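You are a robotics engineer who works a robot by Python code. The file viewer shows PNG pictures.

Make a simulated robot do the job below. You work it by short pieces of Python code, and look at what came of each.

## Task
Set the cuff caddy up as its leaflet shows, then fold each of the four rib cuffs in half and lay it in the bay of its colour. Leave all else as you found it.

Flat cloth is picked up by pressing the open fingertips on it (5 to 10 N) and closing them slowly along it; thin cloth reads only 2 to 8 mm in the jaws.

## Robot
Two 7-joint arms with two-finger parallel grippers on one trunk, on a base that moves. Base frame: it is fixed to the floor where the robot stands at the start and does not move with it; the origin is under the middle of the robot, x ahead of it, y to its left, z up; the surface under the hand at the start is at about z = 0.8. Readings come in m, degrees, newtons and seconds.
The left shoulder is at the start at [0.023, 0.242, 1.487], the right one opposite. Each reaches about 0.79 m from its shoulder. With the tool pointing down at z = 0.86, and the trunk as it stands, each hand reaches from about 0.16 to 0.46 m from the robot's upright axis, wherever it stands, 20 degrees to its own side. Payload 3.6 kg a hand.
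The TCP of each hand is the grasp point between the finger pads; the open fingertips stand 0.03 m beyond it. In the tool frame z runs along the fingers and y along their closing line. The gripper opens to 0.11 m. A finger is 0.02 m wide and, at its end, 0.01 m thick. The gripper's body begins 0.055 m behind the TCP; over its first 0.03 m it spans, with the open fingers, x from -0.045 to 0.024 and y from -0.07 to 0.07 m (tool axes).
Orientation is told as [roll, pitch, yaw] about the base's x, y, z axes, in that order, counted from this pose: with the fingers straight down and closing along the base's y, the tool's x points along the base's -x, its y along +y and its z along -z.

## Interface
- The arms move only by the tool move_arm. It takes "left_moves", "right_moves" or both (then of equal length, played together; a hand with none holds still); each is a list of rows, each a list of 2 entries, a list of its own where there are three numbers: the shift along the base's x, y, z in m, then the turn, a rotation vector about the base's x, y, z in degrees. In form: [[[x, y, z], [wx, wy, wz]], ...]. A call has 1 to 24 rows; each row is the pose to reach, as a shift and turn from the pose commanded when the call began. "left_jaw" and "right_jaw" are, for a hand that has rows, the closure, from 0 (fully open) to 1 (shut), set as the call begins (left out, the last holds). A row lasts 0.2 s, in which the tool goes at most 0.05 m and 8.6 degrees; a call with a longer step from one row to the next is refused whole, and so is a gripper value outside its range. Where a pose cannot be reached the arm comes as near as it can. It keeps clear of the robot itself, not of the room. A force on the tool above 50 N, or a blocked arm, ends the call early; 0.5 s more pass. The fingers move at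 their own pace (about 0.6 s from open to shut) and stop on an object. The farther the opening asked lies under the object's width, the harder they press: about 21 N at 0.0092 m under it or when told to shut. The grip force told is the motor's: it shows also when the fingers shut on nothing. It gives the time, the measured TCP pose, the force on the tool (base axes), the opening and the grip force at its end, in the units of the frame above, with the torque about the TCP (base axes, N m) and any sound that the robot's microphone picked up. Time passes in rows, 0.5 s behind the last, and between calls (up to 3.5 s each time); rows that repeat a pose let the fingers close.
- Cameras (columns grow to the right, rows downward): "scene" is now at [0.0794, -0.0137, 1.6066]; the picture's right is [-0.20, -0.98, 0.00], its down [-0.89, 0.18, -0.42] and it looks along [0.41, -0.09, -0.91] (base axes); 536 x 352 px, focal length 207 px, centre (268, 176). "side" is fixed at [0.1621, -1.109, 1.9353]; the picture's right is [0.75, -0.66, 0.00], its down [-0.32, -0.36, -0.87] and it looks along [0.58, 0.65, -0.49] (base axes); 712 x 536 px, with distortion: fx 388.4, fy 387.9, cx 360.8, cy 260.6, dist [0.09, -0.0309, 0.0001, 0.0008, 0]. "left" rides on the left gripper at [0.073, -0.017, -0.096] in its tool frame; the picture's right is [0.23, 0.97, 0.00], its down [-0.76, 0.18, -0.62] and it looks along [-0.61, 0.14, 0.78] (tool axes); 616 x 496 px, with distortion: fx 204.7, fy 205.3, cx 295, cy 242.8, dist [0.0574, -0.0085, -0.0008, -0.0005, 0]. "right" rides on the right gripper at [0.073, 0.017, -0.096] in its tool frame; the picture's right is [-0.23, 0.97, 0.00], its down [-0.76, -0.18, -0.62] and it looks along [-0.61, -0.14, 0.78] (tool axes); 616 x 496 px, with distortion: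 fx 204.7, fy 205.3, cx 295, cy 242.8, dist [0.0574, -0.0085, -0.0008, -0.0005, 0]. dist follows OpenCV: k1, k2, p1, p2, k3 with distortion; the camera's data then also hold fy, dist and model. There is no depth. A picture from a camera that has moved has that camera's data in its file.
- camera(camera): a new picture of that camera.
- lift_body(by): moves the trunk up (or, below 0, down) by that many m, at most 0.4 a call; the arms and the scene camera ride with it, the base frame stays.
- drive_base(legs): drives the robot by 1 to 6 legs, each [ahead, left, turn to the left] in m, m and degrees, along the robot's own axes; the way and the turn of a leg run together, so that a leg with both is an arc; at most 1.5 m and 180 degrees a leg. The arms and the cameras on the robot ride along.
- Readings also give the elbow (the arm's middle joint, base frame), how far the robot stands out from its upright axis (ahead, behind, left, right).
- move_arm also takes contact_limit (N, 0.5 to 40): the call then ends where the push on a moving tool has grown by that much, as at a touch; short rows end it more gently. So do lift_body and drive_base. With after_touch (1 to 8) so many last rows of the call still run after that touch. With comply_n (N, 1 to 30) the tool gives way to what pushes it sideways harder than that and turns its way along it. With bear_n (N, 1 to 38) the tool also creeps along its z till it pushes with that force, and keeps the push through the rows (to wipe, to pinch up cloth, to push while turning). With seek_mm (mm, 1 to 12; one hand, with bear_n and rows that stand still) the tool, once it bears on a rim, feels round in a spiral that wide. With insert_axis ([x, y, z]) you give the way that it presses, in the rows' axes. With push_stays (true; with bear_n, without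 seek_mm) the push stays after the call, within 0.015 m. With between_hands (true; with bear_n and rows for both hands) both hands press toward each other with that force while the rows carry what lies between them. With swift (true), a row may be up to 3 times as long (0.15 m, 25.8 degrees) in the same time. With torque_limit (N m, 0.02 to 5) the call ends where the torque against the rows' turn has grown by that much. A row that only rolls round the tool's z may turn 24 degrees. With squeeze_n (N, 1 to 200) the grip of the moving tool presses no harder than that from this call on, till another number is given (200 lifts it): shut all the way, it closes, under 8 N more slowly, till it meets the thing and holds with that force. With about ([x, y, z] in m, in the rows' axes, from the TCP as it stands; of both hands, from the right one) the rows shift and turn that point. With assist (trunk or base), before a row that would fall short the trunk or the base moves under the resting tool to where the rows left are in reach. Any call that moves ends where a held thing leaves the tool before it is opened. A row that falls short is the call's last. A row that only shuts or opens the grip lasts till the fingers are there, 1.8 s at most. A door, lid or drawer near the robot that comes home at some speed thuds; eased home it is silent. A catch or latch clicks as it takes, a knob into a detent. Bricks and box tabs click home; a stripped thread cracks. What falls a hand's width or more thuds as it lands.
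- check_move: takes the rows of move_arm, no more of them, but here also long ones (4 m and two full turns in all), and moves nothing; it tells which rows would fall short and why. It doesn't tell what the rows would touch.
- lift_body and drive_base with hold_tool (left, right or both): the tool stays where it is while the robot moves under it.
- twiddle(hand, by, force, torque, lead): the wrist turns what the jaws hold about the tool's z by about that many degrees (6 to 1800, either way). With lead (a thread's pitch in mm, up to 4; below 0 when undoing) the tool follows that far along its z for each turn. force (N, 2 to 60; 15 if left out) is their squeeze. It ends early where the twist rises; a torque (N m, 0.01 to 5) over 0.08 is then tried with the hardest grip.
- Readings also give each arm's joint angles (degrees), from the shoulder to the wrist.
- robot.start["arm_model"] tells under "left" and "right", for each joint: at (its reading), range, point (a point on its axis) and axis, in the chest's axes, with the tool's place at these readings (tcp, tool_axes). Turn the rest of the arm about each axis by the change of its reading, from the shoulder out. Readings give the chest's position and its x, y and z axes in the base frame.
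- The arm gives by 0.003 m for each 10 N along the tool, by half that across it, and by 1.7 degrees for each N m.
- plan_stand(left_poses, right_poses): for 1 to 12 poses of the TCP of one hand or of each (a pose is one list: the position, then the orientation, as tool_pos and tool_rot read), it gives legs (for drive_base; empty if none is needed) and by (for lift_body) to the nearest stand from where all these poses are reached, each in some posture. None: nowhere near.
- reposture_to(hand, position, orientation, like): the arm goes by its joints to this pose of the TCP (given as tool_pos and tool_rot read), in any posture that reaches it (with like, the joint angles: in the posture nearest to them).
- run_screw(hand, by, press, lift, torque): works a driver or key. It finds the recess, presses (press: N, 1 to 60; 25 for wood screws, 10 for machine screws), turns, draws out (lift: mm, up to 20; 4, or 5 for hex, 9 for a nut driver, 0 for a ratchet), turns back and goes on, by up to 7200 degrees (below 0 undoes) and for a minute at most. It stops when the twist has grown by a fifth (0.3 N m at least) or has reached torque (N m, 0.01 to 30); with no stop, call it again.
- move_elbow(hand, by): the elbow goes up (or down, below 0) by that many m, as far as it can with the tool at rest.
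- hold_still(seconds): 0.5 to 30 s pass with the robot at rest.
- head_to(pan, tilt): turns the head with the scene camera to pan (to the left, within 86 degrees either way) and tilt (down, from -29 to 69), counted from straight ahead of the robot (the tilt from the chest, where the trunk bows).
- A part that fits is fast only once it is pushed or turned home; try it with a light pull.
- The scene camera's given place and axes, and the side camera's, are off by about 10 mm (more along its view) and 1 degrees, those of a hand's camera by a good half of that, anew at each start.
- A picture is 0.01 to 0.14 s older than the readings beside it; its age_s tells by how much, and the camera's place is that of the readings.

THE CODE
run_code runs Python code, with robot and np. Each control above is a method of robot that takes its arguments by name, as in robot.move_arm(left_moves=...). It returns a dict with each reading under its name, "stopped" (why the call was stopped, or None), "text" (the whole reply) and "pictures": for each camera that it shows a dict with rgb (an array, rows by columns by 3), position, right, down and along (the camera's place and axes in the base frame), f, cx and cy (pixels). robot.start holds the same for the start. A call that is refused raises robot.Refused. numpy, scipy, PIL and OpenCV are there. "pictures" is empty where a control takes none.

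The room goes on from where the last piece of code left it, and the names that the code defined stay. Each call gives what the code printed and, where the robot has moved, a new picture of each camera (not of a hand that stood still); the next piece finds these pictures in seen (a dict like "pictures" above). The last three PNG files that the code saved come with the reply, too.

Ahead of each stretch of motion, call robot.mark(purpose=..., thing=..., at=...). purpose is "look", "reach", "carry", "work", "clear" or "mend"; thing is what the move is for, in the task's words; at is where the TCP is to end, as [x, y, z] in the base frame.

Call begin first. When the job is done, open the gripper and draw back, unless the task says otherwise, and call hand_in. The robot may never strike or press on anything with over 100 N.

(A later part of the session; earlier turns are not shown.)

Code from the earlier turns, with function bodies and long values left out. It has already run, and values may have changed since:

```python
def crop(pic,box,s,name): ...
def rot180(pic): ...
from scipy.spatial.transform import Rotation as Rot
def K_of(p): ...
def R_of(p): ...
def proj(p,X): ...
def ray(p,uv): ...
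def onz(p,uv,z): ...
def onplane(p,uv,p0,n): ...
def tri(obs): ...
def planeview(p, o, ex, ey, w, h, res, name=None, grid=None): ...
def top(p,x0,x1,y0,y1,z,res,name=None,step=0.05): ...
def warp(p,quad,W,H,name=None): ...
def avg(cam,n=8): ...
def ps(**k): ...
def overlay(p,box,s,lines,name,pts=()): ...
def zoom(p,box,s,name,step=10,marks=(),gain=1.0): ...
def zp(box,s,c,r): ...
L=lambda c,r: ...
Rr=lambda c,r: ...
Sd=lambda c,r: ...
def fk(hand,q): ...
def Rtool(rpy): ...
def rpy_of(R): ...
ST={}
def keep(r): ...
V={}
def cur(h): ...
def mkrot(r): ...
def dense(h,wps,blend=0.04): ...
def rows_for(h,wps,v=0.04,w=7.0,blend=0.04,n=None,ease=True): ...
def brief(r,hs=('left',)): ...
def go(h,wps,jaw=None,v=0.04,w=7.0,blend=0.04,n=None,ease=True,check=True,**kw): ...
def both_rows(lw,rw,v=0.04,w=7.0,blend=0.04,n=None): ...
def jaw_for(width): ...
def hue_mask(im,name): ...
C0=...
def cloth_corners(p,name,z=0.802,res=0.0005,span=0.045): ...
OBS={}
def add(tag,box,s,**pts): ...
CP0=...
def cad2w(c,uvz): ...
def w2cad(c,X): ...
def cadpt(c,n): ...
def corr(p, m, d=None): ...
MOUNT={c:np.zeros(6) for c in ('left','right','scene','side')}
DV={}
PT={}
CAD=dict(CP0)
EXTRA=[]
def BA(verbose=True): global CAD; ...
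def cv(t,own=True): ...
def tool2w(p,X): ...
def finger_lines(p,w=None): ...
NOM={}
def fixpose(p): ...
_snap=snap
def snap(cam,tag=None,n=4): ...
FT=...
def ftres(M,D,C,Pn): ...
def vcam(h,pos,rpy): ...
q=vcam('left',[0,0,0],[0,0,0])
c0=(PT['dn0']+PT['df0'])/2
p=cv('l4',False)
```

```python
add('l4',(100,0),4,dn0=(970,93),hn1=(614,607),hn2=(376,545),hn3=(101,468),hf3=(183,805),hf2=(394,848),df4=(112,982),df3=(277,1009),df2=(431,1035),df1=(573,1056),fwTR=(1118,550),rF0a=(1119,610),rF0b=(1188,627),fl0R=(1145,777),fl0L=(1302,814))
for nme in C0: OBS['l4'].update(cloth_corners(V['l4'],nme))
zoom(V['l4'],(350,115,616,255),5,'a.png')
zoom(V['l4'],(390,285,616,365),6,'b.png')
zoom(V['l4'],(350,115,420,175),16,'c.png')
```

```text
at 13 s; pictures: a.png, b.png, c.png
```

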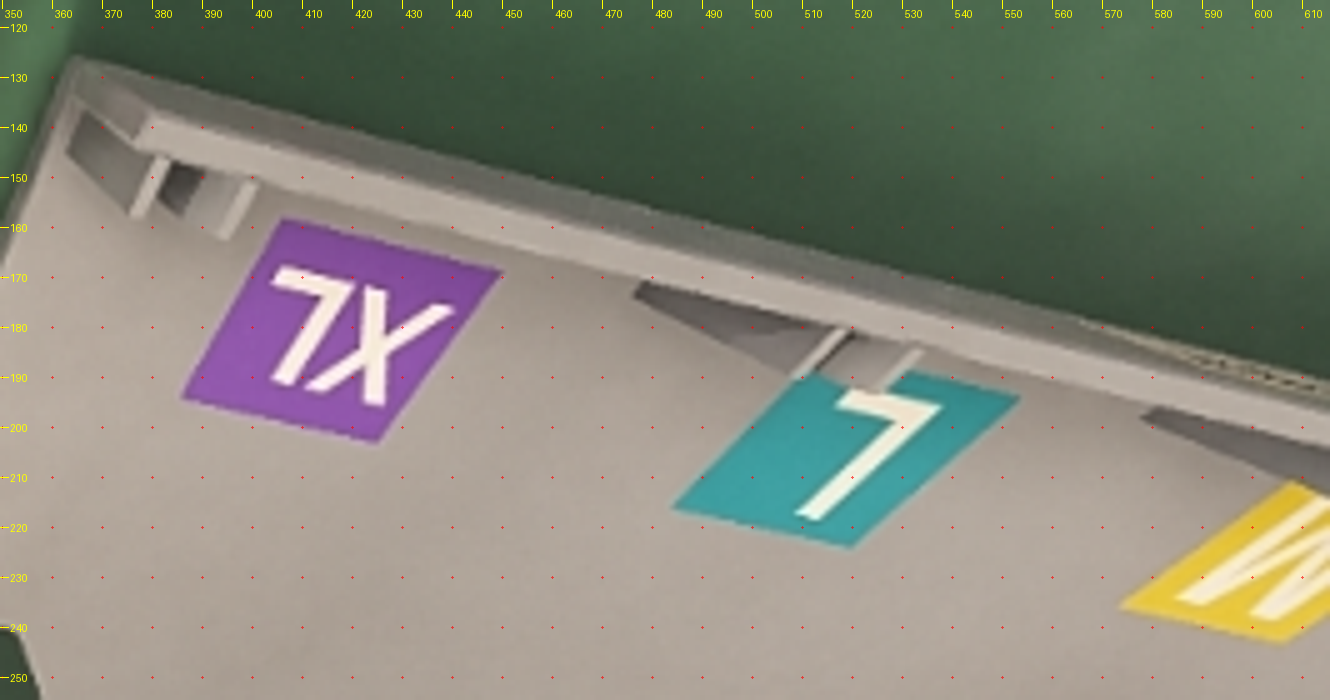

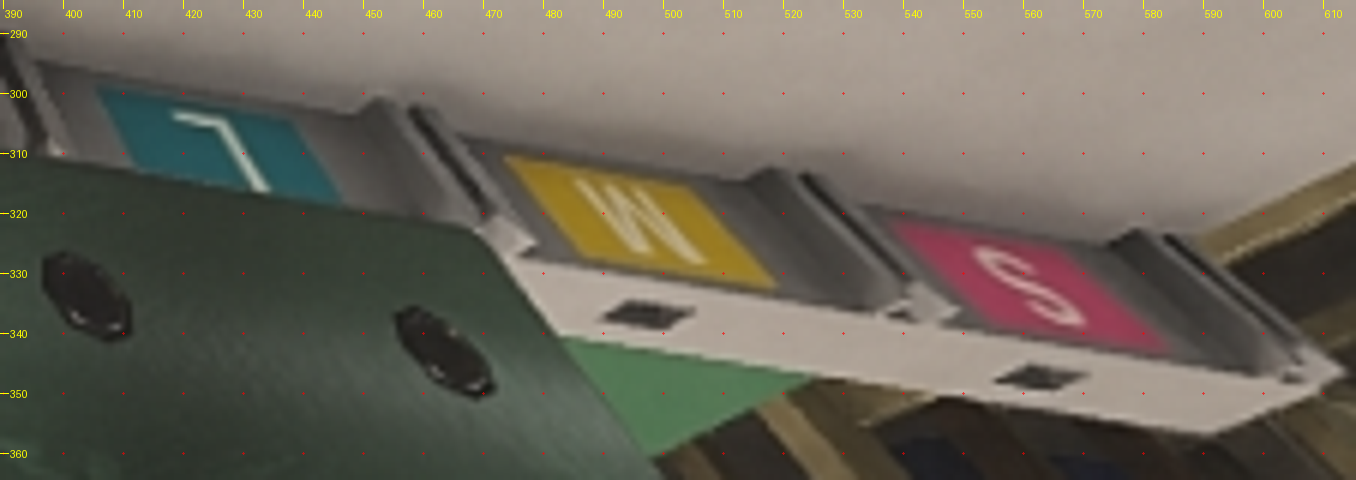

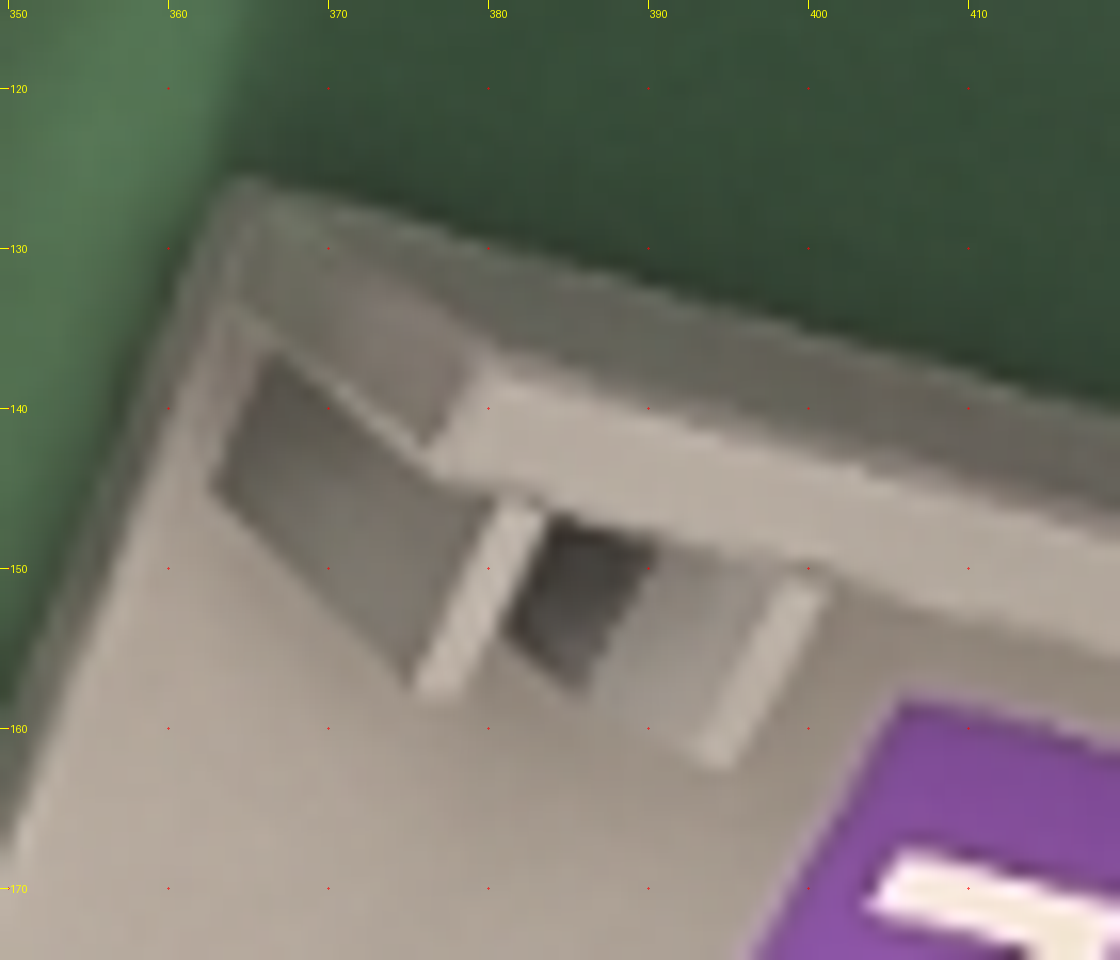

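```python
add('l4',(350,115),5,fl0R=(180,397),fl0L=(379,444),fl1R=(669,508),fl1L=(851,549),fl2R=(1116,607),fl2L=(1282,644),rF1a=(819,354),rF1b=(899,371))
add('l4',(390,285),6,sk2=(650,314),sk3=(1041,377),brTL=(1212,436),wl2BR=(501,154),wl2TL=(778,290),wl2TR=(588,259),wl3BR=(885,217),wl3TL=(1171,353),wl1BR=(97,86))
add('l4',(350,115),16,fwTR=(478,366),rF0a=(480,598),rF0b=(758,675))
FT['left']+= [((0.01,-0.0152,0.03),zp((100,0),4,738,814)),((0.01,0.0152,0.03),zp((100,0),4,906,851)),((-0.01,0.0152,0.03),zp((100,0),4,868,940))]
BA(); print(ftres(MOUNT,0,0,0))
def local(tag,X):
    # where the arm must be told to go so that the true tool is at X, by the offset fitted for that view
    d=DV[tag]; return np.array(X)-d[:3]
for i in range(5):
    a,b=PT['dn%d'%i],PT['df%d'%i]; print(i,(a+b)/2,np.linalg.norm(b-a),np.degrees(np.arctan2((b-a)[1],(b-a)[0])),a[2],b[2],PT['hn%d'%i])
```

```text
left [-4.3 -4.3 -2.8] [-0.1  -0.5   0.21]
right [-0.1 -2.   9. ] [ 0.11 -0.13  0.19]
scene [19.1 -4.  36.8] [0.25 0.28 0.06]
side [-5.2  2.9 -8.8] [-0.61  0.47 -0.21]
left0 rms 0.29 [-1.3 -0.  -0.9] [ 0.17 -0.31 -0.56] {}
l1 rms 0.14 [ 0.1 -0.1  0.2] [0.04 0.01 0.07] {}
l2 rms 0.21 [ 0.3 -0.5  0.4] [-0.08  0.03  0.12] {}
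l3 rms 0.25 [-0.2  0.1 -0.4] [-0.1   0.05  0.06] {}
right0 rms 0.20 [ 2.2 -0.5  1.4] [ 0.24 -0.07 -0.09] {}
r1 rms 0.21 [0.4 0.1 2.7] [-0.12  0.08 -0.07] {}
r2 rms 0.05 [ 1.1 -1.2  2.4] [ 0.04 -0.06 -0.09] {}
scene0 rms 0.13 [ 0.  -0.1  0. ] [-0.01 -0.01  0.02] {}
s1 rms 0.16 [-0.   0.1  0.6] [ 0.   -0.01  0.01] {}
s2 rms 0.22 [ 0.   0.7 -0.3] [ 0.   -0.07 -0.02] {}
s3 rms 0.40 [ 0.5 -0.8 -0.4] [-0.01  0.1  -0.01] {'fwTL': [-1.1, 0.4]}
d2 rms 0.11 [-0.  0.  0.] [0. 0. 0.] {}
d3 rms 0.13 [ 0. -0. -0.] [-0. -0. -0.] {}
l4 rms 0.25 [ 0.1  0.9 -0.4] [0.02 0.13 0.01] {}
{'ox': 0.5087, 'oy': 0.0111, 'yaw': -3.5821, 'zt': 0.8524, 'zf': 0.8145, 'p': 0.1268, 'e': 0.0128, 'tw': 0.0051, 'ub': 0.2143, 'Wr': 0.0291, 'hg': 0.0078, 'rl': 0.0086, 'zr': 0.8537, 'lw': 0.025, 'ul': 0.0547, 'lw2': 0.0297, 'zwb': 0.8197, 'zwt': 0.8499, 'us': 0.2289, 'sl': 0.0254, 'zt2': 0.8541, 'zc': 0.8037}
[ 0.1802  0.2386 -0.5584  1.1004  0.2091 -0.6378  0.1358  0.2159 -0.5592 -0.0307 -0.3507 -0.1895  0.6009 -0.0505 -0.3299 -0.3668  2.0188  1.2688 -0.3967
 -1.147  -0.5161 -0.1083]
0 [ 0.5603 -0.0566  0.8559] 0.20794609607836725 -3.3693600821998855 0.8556592468982757 0.8561304653340955 [ 0.5304 -0.0552  0.8774]
1 [ 0.5577 -0.0969  0.8556] 0.2080078350730956 -3.5866919738286147 0.8554014104188841 0.8557031158343409 [ 0.5282 -0.0954  0.8769]
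2 [ 0.5553 -0.1366  0.8558] 0.2080555979213997 -3.6656959019851656 0.8552308975682169 0.856305844510598 [ 0.5263 -0.1349  0.8759]
3 [ 0.5526 -0.1765  0.8556] 0.20767174937955427 -3.6810724878207117 0.855147648511391 0.8561480789204123 [ 0.5238 -0.1747  0.8762]
4 [ 0.5502 -0.2161  0.8553] 0.20776935205680494 -3.6153325843322697 0.8547552518755839 0.8558361200791237 [ 0.5209 -0.2145  0.8759]
at 13 s; pictures: none, as the robot has not moved
```

```python
def hold(h,jaw=None,n=1,**kw):
    a={h+'_moves':[[[0,0,0],[0,0,0]]]*n}
    if jaw is not None: a[h+'_jaw']=jaw
    r=keep(robot.move_arm(**a,**kw)); brief(r,(h,)); return r
g=np.array([0.5602,-0.0574,0.877])
robot.mark(purpose='reach',thing='first divider',at=g.tolist())
go('left',[(g,[0,0,-3.45])],v=0.03)
snap('left','l5'); print(V['l5']['tp'],V['l5']['tr'])
hold('left',1.0)
snap('left','l6'); print(V['l6']['tp'],V['l6']['tr'])
p=cv('l6',False)
overlay(p,(100,0,440,320),4,[(l,'red') for l in finger_lines(p)],'a.png',[(PT[n],n) for n in PT if n[0] in 'dh'])
```

```text
left pos [0.5601, -0.0571, 0.8776] rot [0.1, 0.0, -3.6] F [0.4, -0.7, 0.1] T [0.09, 0.04, 0.0] w 0.0295 gf 0.0 q [86.0, 44.5, -94.7, 103.0, 106.5, -94.6, 115.1] elb [0.5319, 0.224, 1.1292]
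t 14.5 stopped None chest [0.0898, -0.0264, 1.1863] ["left joints allow a turn about the tool's z of: [290.0, -60.0]"]
[ 0.56   -0.0572  0.8775] [ 0.0243 -0.067  -3.6752]
left pos [0.5597, -0.0575, 0.8782] rot [0.0, 0.0, -3.6] F [0.9, -1.7, 1.0] T [0.01, 0.07, 0.05] w 0.0047 gf 20.8 q [86.1, 44.6, -94.7, 103.1, 106.6, -94.6, 115.2] elb [0.5319, 0.2251, 1.1288]
t 15.3 stopped None chest [0.0899, -0.0266, 1.1863] ['left_mean force: [0.51, -0.82, 0.37]', 'right_mean force: [-0.03, 0.03, 0.26]', "left joints allow a turn about the tool's z of: [290.0, -60.0]"]
[ 0.5599 -0.0575  0.8781] [-0.0726 -0.0313 -3.6142]
at 15 s; pictures: scene, left, side, a.png
```

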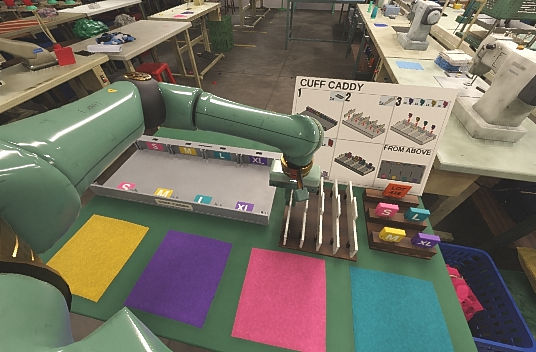

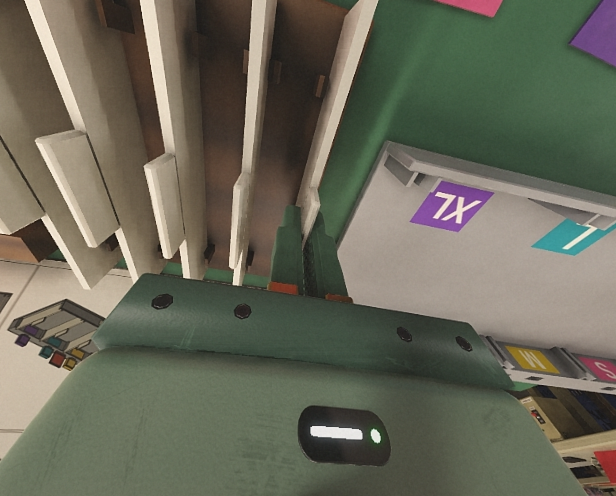

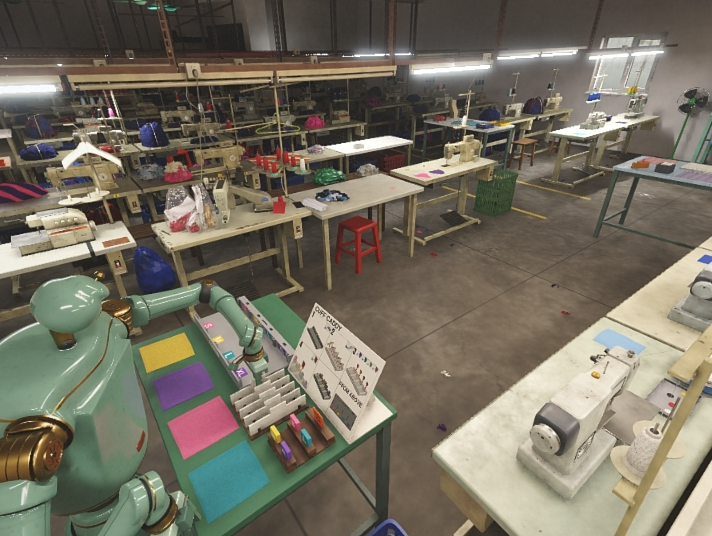

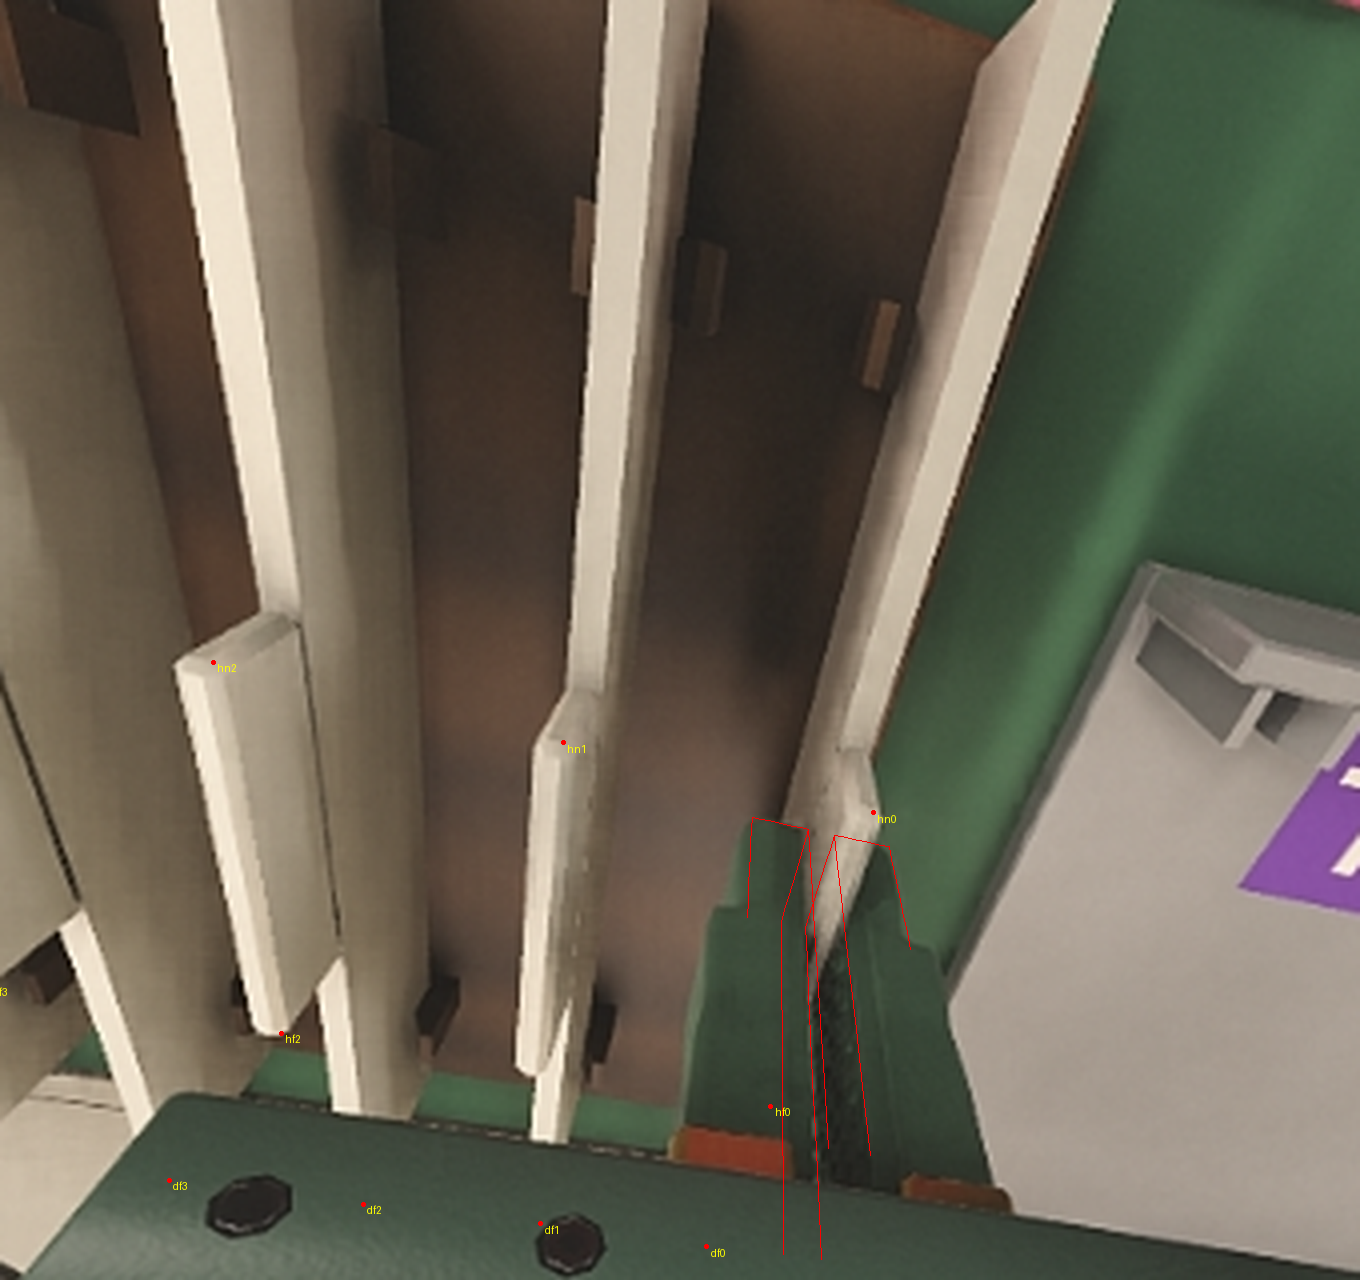

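```python
add('l6',(100,0),4,hn2=(199,662),hn1=(553,742),hf2=(270,1035),fwTR=(1252,644),rF0a=(1248,718),fl0R=(1238,885))
def slot_xy(i,du=0,dv=0): return cad2w(CAD,[(CAD['tw']+CAD['ub'])/2+du,i*CAD['p']+dv,0])[:2]
s=slot_xy(4); print(s)
robot.mark(purpose='carry',thing='first divider',at=[s[0],s[1],0.882])
p0,_=cur('left')
go('left',[([p0[0],p0[1],0.945],None),([s[0]-0.02,0.15,0.945],None),([s[0],s[1],0.936],[0,0,-3.58])],blend=0.025,v=0.045)
snap('left','l7'); print(V['l7']['tp'],V['l7']['tr'])
def cadmarks(i):
    ns=['rF%da'%i,'rF%db'%i,'rB%da'%i,'rB%db'%i,'fwTL','fwTR']+['fl%d%s'%(k,s) for k in range(4) for s in 'RL']+['wl%dB%s'%(k,s) for k in range(4) for s in 'RL']+['rF%d%s'%(k,s) for k in range(5) for s in 'ab' if k!=i]
    return [(cadpt(CAD,n),n) for n in ns]
overlay(cv('l7',False),(0,0,440,320),3.2,[],'a.png',cadmarks(4))
```

```text
[0.6498 0.5103]
left pos [0.6494, 0.511, 0.9356] rot [-0.2, 0.1, -3.8] F [-0.1, -0.3, 0.0] T [0.04, -0.02, 0.0] w 0.0047 gf 21.4 q [88.8, 98.0, -95.3, 62.2, 126.1, -92.8, 17.4] elb [0.3729, 0.4509, 1.184]
t 19.0 stopped None chest [0.0896, -0.0263, 1.1868] ["left joints allow a turn about the tool's z of: [190.0, -150.0]"]
[0.6494 0.5112 0.9353] [-0.238   0.0893 -3.7946]
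at 19 s; pictures: scene, left, side, a.png
```

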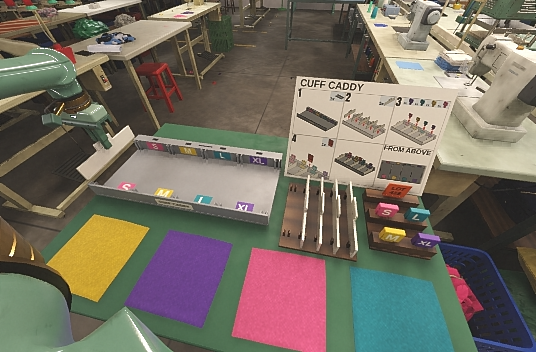

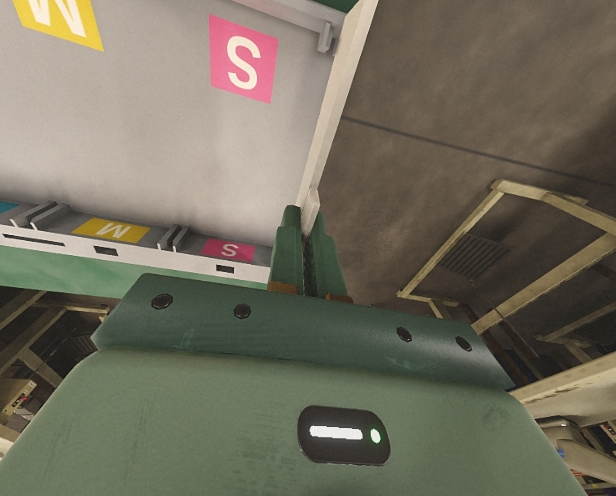

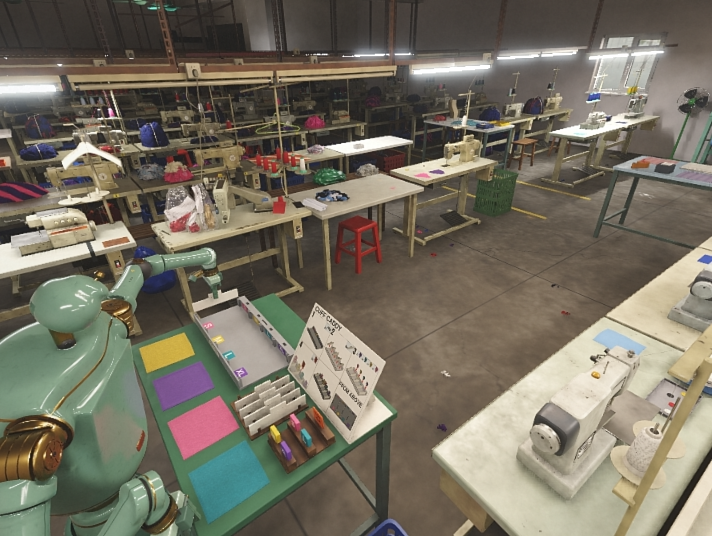

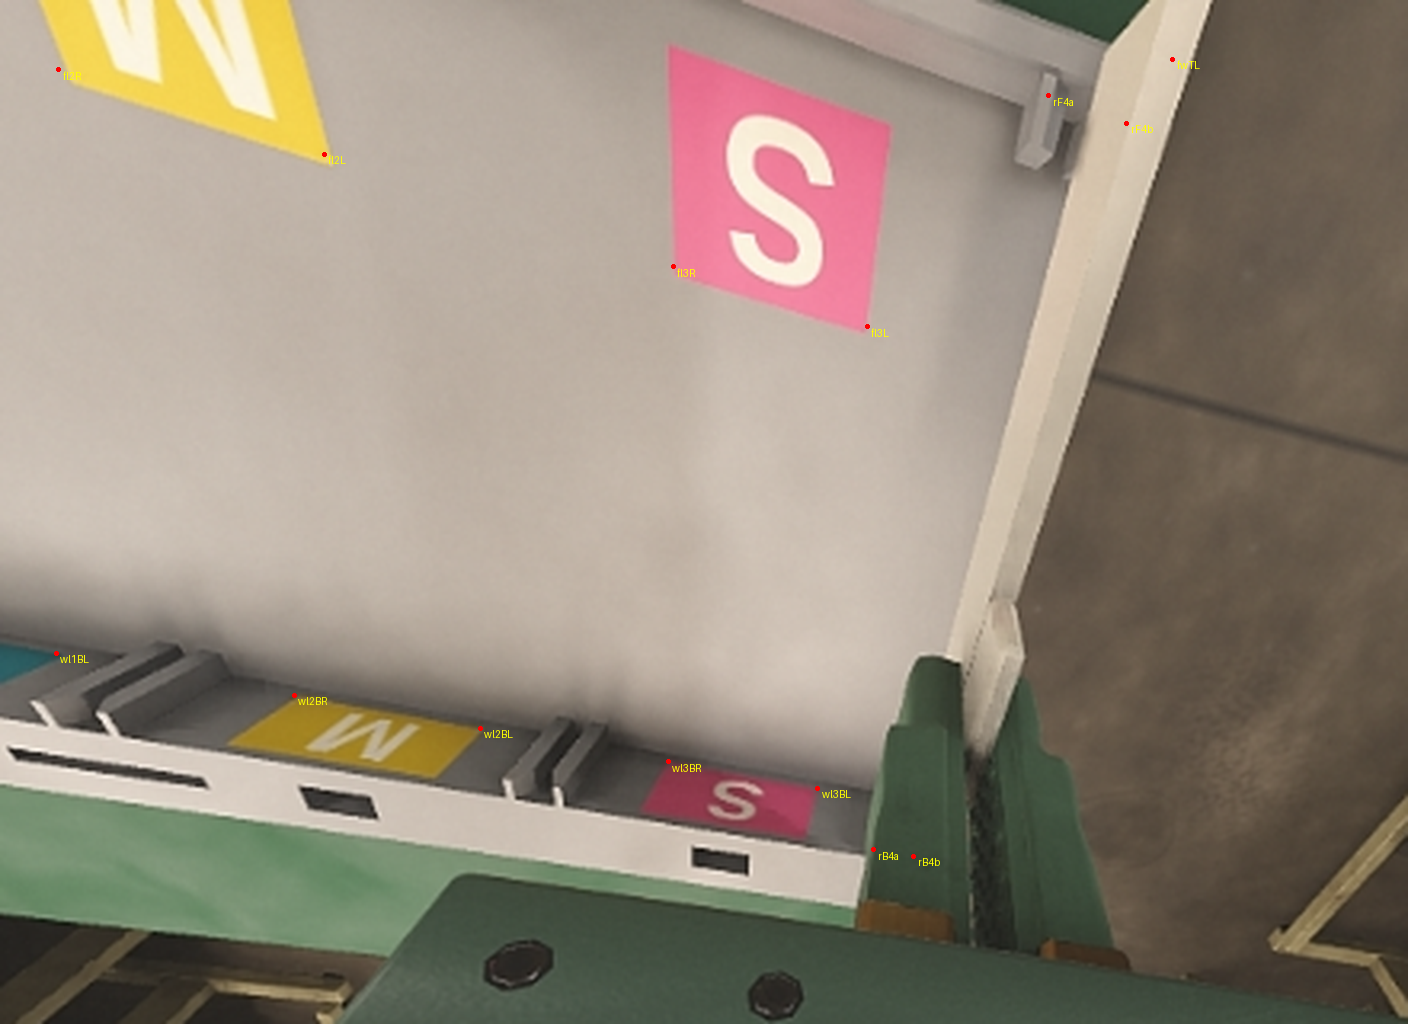

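```python
zoom(V['l7'],(200,0,390,110),7,'a.png')
zoom(V['l7'],(0,190,290,295),4.8,'b.png',gain=1.3)
zoom(V['l7'],(290,0,380,70),14,'c.png')
```

```text
at 19 s; pictures: a.png, b.png, c.png
```

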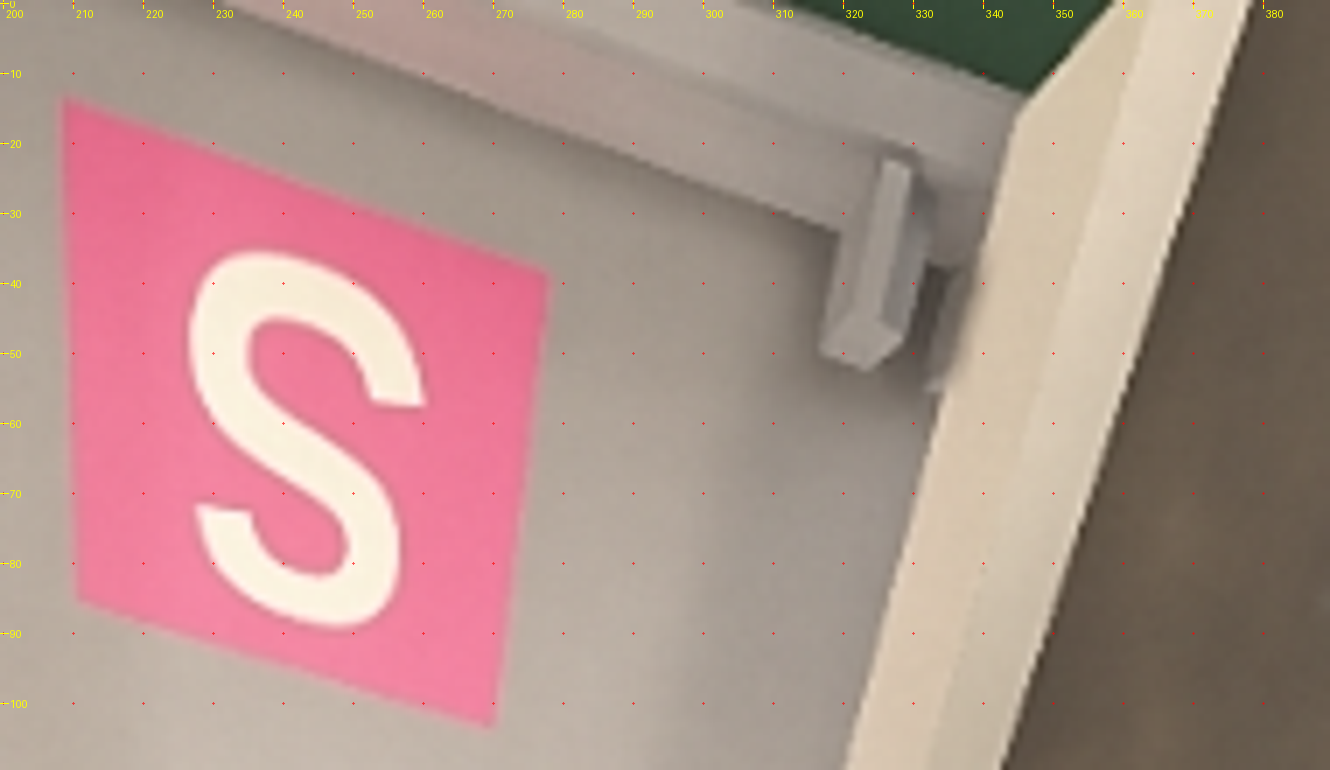

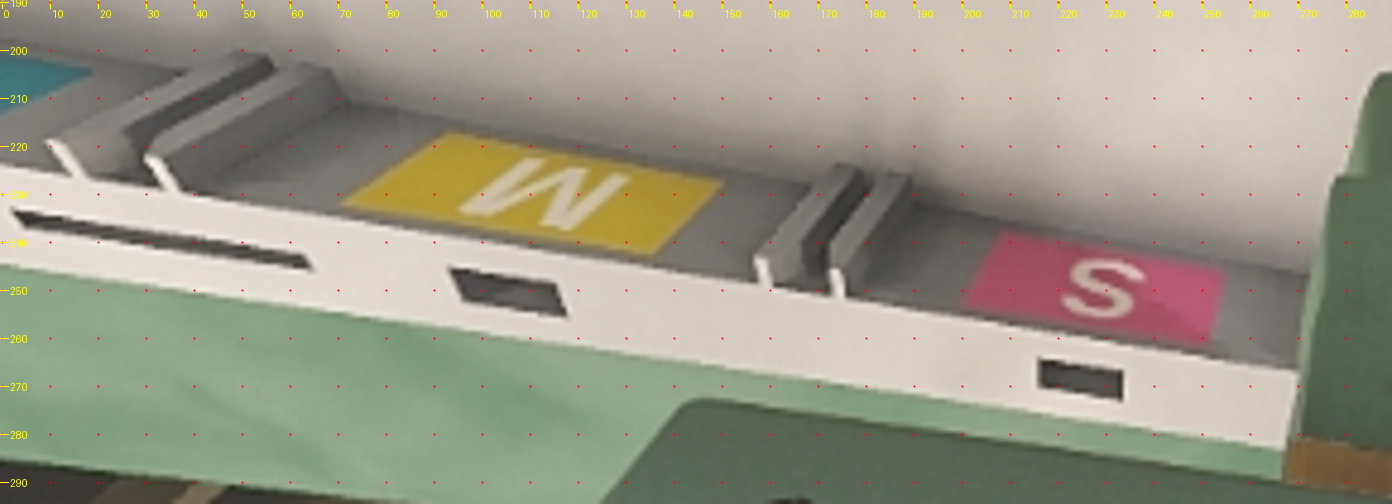

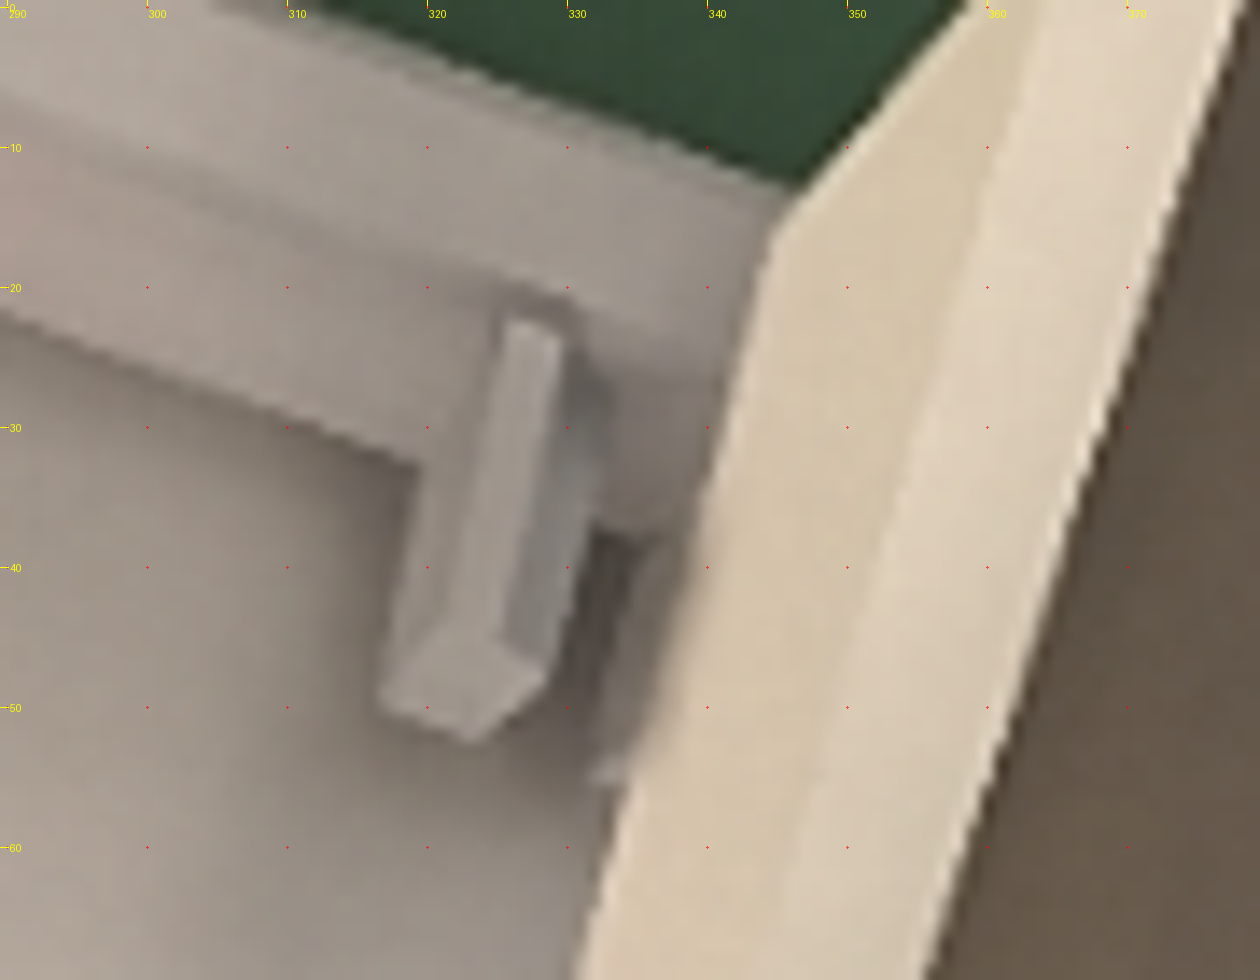

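```python
add('l7',(200,0),7,fl3R=(76,602),fl3L=(494,728),fn3R=(61,94),fn3L=(551,273))
add('l7',(290,0),14,rF4a=(501,483))
add('l7',(0,0),3.2,fl2L=(331,164))
add('l7',(0,190),4.8,wl2BR=(447,132),wl2BL=(725,181),wl2TR=(341,205),wl2TL=(654,255),wl3BR=(1001,230),wl3BL=(1225,269),wl3TR=(962,304),wl3TL=(1211,344),wl1BL=(94,70),rB2a=(66,159),rB2b=(163,174),rB3a=(764,273),rB3b=(838,284),sk2=(508,292),sk3=(1081,380),slotR=(15,217),slotL=(310,263))
add('l4',(350,115),5,fn0R=(283,217),fn0L=(506,271),fn1L=(1022,397))
CP0['un']=0.0135; CAD['un']=0.0135
_cadpt=cadpt
def cadpt(c,n):
    if n[:2]=='fn': return cad2w(c,(c['un'],(int(n[2])+.5)*c['p']+{'R':-1,'L':1}[n[-1]]*c['lw'],c['zf']))
    return _cadpt(c,n)
BA()
def truetool(tag):
    p=V[tag]; d=DV[tag]; return p['tp']+d[:3], Rot.from_rotvec(d[3:]).as_matrix()@Rtool(p['tr'])
def intool(tag,X):
    t,R=truetool(tag); return (np.array(X)-t)@R
def fromtool(tag,X):
    t,R=truetool(tag); return np.array(X)@R.T+t
for tag in ('l6',): print(intool(tag,PT['dn0']),intool(tag,PT['df0']))
q=cv('l7'); t,R=truetool('l7')
print('true tool in caddy',w2cad(CAD,t),rpy_of(R),'groove',(CAD['tw']+CAD['ub'])/2,4*CAD['p'])
for zz in (0.062,0.067,0.07):
    X=onplane(q,zp((290,0),14,772,232),t+R[:,2]*zz,R[:,2])[0]; print(zz,intool('l7',X),w2cad(CAD,X))
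print('wall inner top',w2cad(CAD,onz(q,[zp((290,0),14,580,300),zp((290,0),14,0,100)],CAD['zt'])),'bottom',w2cad(CAD,onz(q,[zp((290,0),14,420,465),zp((290,0),14,0,312)],CAD['zf'])))
print('back inner top',w2cad(CAD,onz(q,[zp((0,190),4.8,1290,369),zp((0,190),4.8,650,268),zp((0,190),4.8,260,205)],CAD['zt2'])))
for n in ('dn0','df0'):
    X=intool('l6',PT[n]); X[2]=0.067; print(n,w2cad(CAD,fromtool('l7',X)))
```

```text
left [-4.2 -4.3 -2.9] [-0.11 -0.44  0.13]
right [ 0.1 -1.9  8.9] [ 0.07 -0.04  0.15]
scene [18.7 -4.  36.6] [ 0.28  0.22 -0.03]
side [ -6.    2.5 -10.8] [-0.57  0.38 -0.28]
left0 rms 0.30 [-1.1 -0.1 -1.1] [ 0.15 -0.29 -0.56] {}
l1 rms 0.14 [ 0.4 -0.1  0.1] [ 0.04 -0.    0.06] {}
l2 rms 0.18 [ 0.8 -0.5  0.1] [-0.09  0.05  0.12] {}
l3 rms 0.25 [-0.  -0.2 -0.6] [-0.12  0.08  0.06] {}
right0 rms 0.20 [ 1.7 -0.8  1.3] [ 0.25 -0.07 -0.12] {}
r1 rms 0.22 [ 0.  -0.2  2.9] [-0.12  0.08 -0.1 ] {}
r2 rms 0.06 [ 0.6 -1.6  2.2] [ 0.04 -0.04 -0.1 ] {}
scene0 rms 0.13 [ 0.  -0.1  0.1] [-0.   -0.01  0.02] {}
s1 rms 0.16 [-0.   0.2  0.7] [ 0.01 -0.01  0.01] {}
s2 rms 0.21 [-0.1  0.7 -0.4] [ 0.01 -0.07 -0.02] {}
s3 rms 0.40 [ 0.7 -0.9 -0.5] [-0.03  0.1  -0.01] {'fwTL': [-1.1, 0.4]}
d2 rms 0.11 [-0.  0.  0.] [0. 0. 0.] {}
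d3 rms 0.13 [ 0. -0. -0.] [-0. -0. -0.] {}
l4 rms 0.26 [ 0.2  0.3 -0.7] [0.01 0.17 0.  ] {}
l6 rms 0.18 [-0.2  0.8 -0.4] [ 0.05 -0.03 -0.03] {}
l7 rms 0.22 [-0.7  0.2  1.5] [-0.   -0.04  0.03] {}
{'ox': 0.5089, 'oy': 0.0107, 'yaw': -3.686, 'zt': 0.8519, 'zf': 0.8139, 'p': 0.1269, 'e': 0.0129, 'tw': 0.0049, 'ub': 0.2144, 'Wr': 0.0293, 'hg': 0.0078, 'rl': 0.0089, 'zr': 0.8532, 'lw': 0.025, 'ul': 0.0546, 'lw2': 0.0298, 'zwb': 0.8192, 'zwt': 0.8492, 'us': 0.2292, 'sl': 0.0256, 'zt2': 0.8533, 'zc': 0.8032, 'un': 0.0148}
[ 0.1034 -0.0008  0.0224] [-0.1048 -0.0002  0.0223]
true tool in caddy [0.1074 0.5087 0.9368] [-0.2371  0.0476 -3.7694] groove 0.10964048976932626 0.5075162800952795
0.062 [ 0.1034 -0.003   0.062 ] [0.0039 0.5056 0.8749]
0.067 [ 0.1042 -0.0024  0.067 ] [0.0031 0.5062 0.8699]
0.07 [ 0.1048 -0.002   0.07  ] [0.0025 0.5066 0.8669]
wall inner top [[0.0035 0.5012 0.8519]
 [0.0039 0.4761 0.8519]] bottom [[0.0048 0.4983 0.8139]
 [0.0048 0.4756 0.8139]]
back inner top [[0.2137 0.4955 0.8533]
 [0.2144 0.3487 0.8533]
 [0.2139 0.2765 0.8533]]
dn0 [0.0039 0.5078 0.8699]
df0 [0.2121 0.5081 0.8697]
at 19 s; pictures: none, as the robot has not moved
```

```python
def dcad(du,dv,dz=0): return cad2w(CAD,[du,dv,dz])-cad2w(CAD,[0,0,0])
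p0,r0=cur('left'); a=p0+dcad(0.0018,-0.0005); rot=[0.0,0.05,-3.68]
robot.mark(purpose='carry',thing='first divider',at=[a[0],a[1],0.88])
r=go('left',[([a[0],a[1],0.924],rot),([a[0],a[1],0.876],None)],v=0.01,blend=0.002,ease=False,contact_limit=8)
snap('left','l8'); print(V['l8']['tp'],V['l8']['tr'])
zoom(V['l8'],(200,0,440,320),4,'a.png',step=20)
```

```text
left pos [0.6515, 0.51, 0.8796] rot [0.0, 0.0, -3.6] F [0.3, -2.8, 1.7] T [-0.08, 0.11, 0.05] w 0.0047 gf 20.9 q [83.4, 93.7, -103.4, 57.9, 129.2, -78.9, 9.7] elb [0.3908, 0.44, 1.1759]
t 22.3 stopped stopped in row 6 (left hand): the force on the tool changed by as much as was asked; the commanded pose now lies on the row's line, as far along as the tool got chest [0.0895, -0.0267, 1.1867] ["left joints allow a turn about the tool's z of: [180.0, -160.0]", "stopped in row 6 (left hand): the force on the tool changed by as much as was asked; the commanded pose now lies on the row's line, as far along as the tool got"]
[0.6516 0.5102 0.8796] [-0.004  -0.0311 -3.5968]
at 22 s; pictures: scene, left, side, a.png
```

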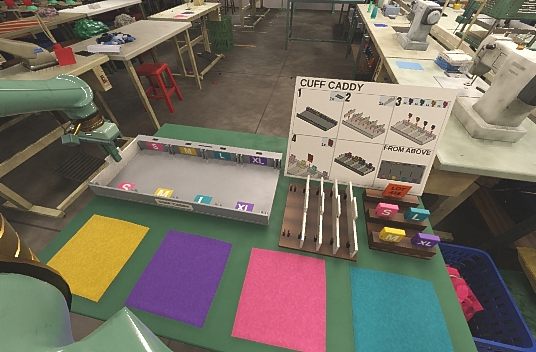

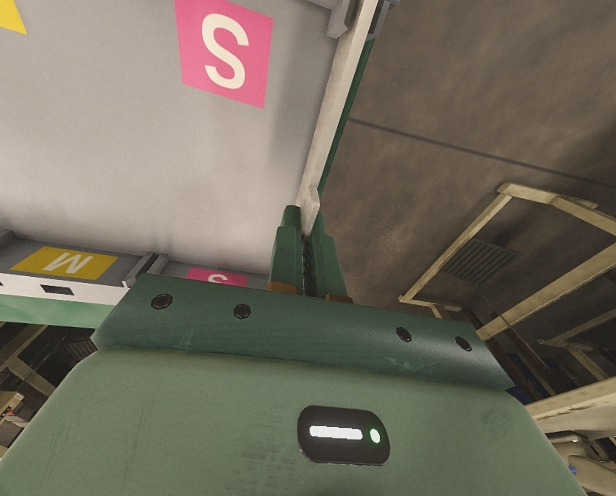

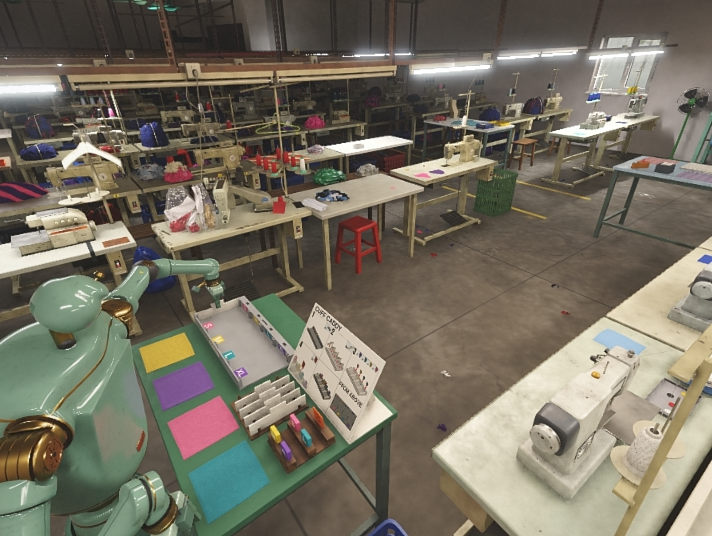

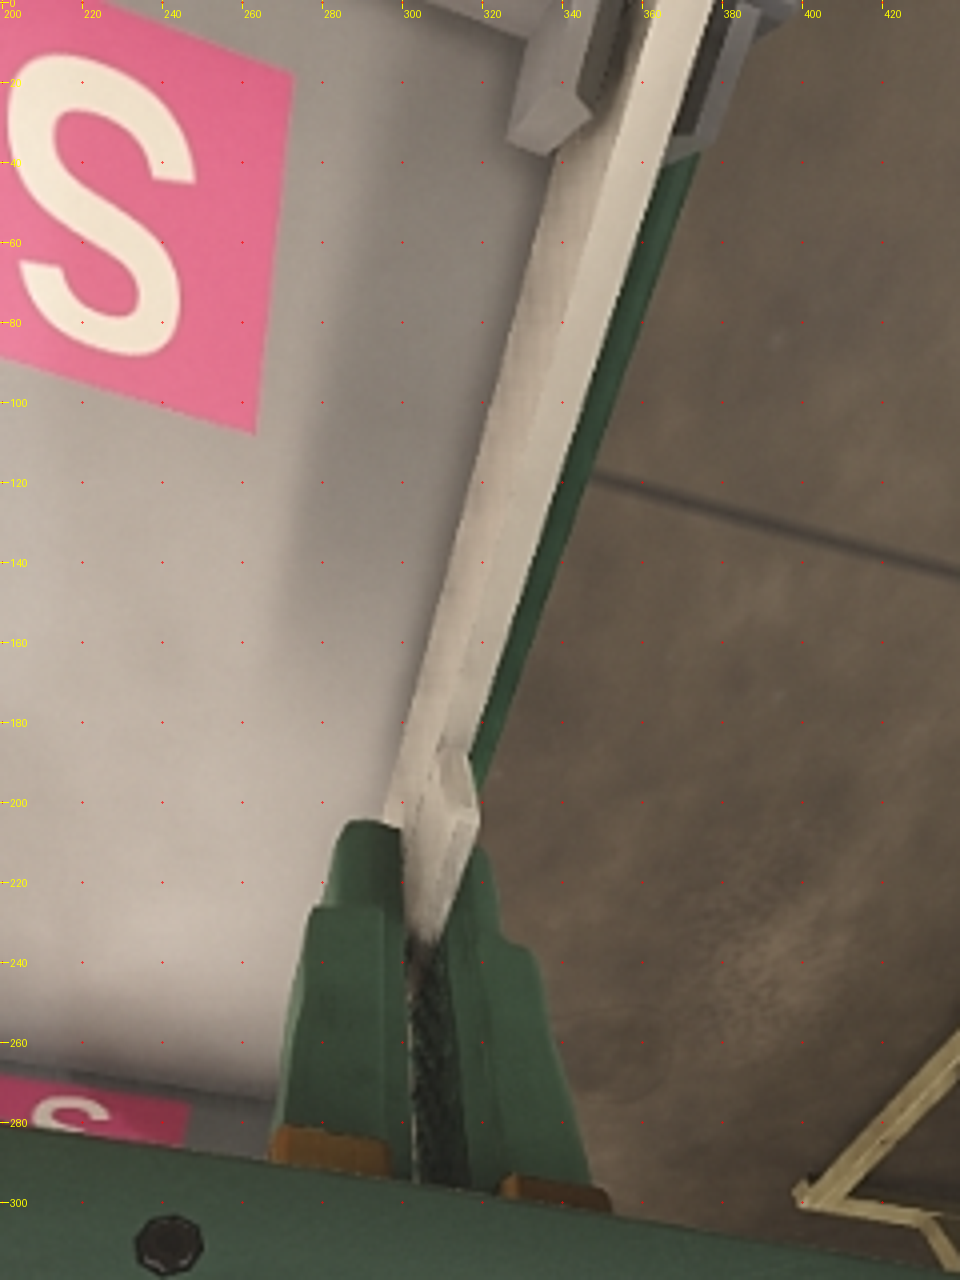

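```python
robot.mark(purpose='work',thing='first divider',at=[0.6516,0.5102,0.878])
r=keep(robot.move_arm(left_moves=[[[0,0,-0.002*k],[0,0,0]] for k in range(1,6)],contact_limit=15)); print(r['text'])
snap('left','l9'); print(V['l9']['tp'],V['l9']['tr'])
zoom(V['l9'],(200,0,440,320),4,'a.png',step=20)
```

```text
t: 23.7
left_tool_pos: [0.6516, 0.51, 0.8795]
left_tool_rot: [0.1, -0.1, -3.6]
left_force: [0.3, -2.4, 3.9]
left_wrist_torque: [-0.03, 0.05, 0.01]
left_gripper_width: 0.0047
left_gripper_force: 20.9
left_joint angles: [83.0, 93.7, -103.1, 57.9, 129.3, -78.7, 9.5]
left_elbow: [0.3908, 0.44, 1.1759]
right_tool_pos: [0.1798, -0.4613, 0.9344]
right_tool_rot: [-0.1, -14.7, -30.1]
right_force: [0.3, -0.1, 0.0]
right_wrist_torque: [0.01, 0.04, 0.0]
right_gripper_width: 0.11
right_gripper_force: 0.0
right_joint angles: [8.0, 39.1, 7.0, 141.5, 151.9, 163.9, 135.2]
right_elbow: [-0.0931, -0.431, 0.9441]
left joints allow a turn about the tool's z of: [180.0, -160.0]
trunk travel left (down, up): [-0.3, 0.463]
robot x, y, heading: [0.0407, 0.0, -30.3]
stands out: [0.38, 0.32, 0.81, 0.52]
chest position: [0.0893, -0.027, 1.1868]
chest axes: [[0.8546, -0.4979, -0.1477], [0.5035, 0.864, 0.0006], [0.1273, -0.0749, 0.989]]
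head pan, tilt: [37.9, 47.1]
stopped in row 5 (left hand): the force on the tool changed by as much as was asked; the commanded pose now lies on the row's line, as far along as the tool got
[0.6516 0.5101 0.8796] [ 0.0418 -0.1237 -3.6021]
at 24 s; pictures: scene, side, a.png
```

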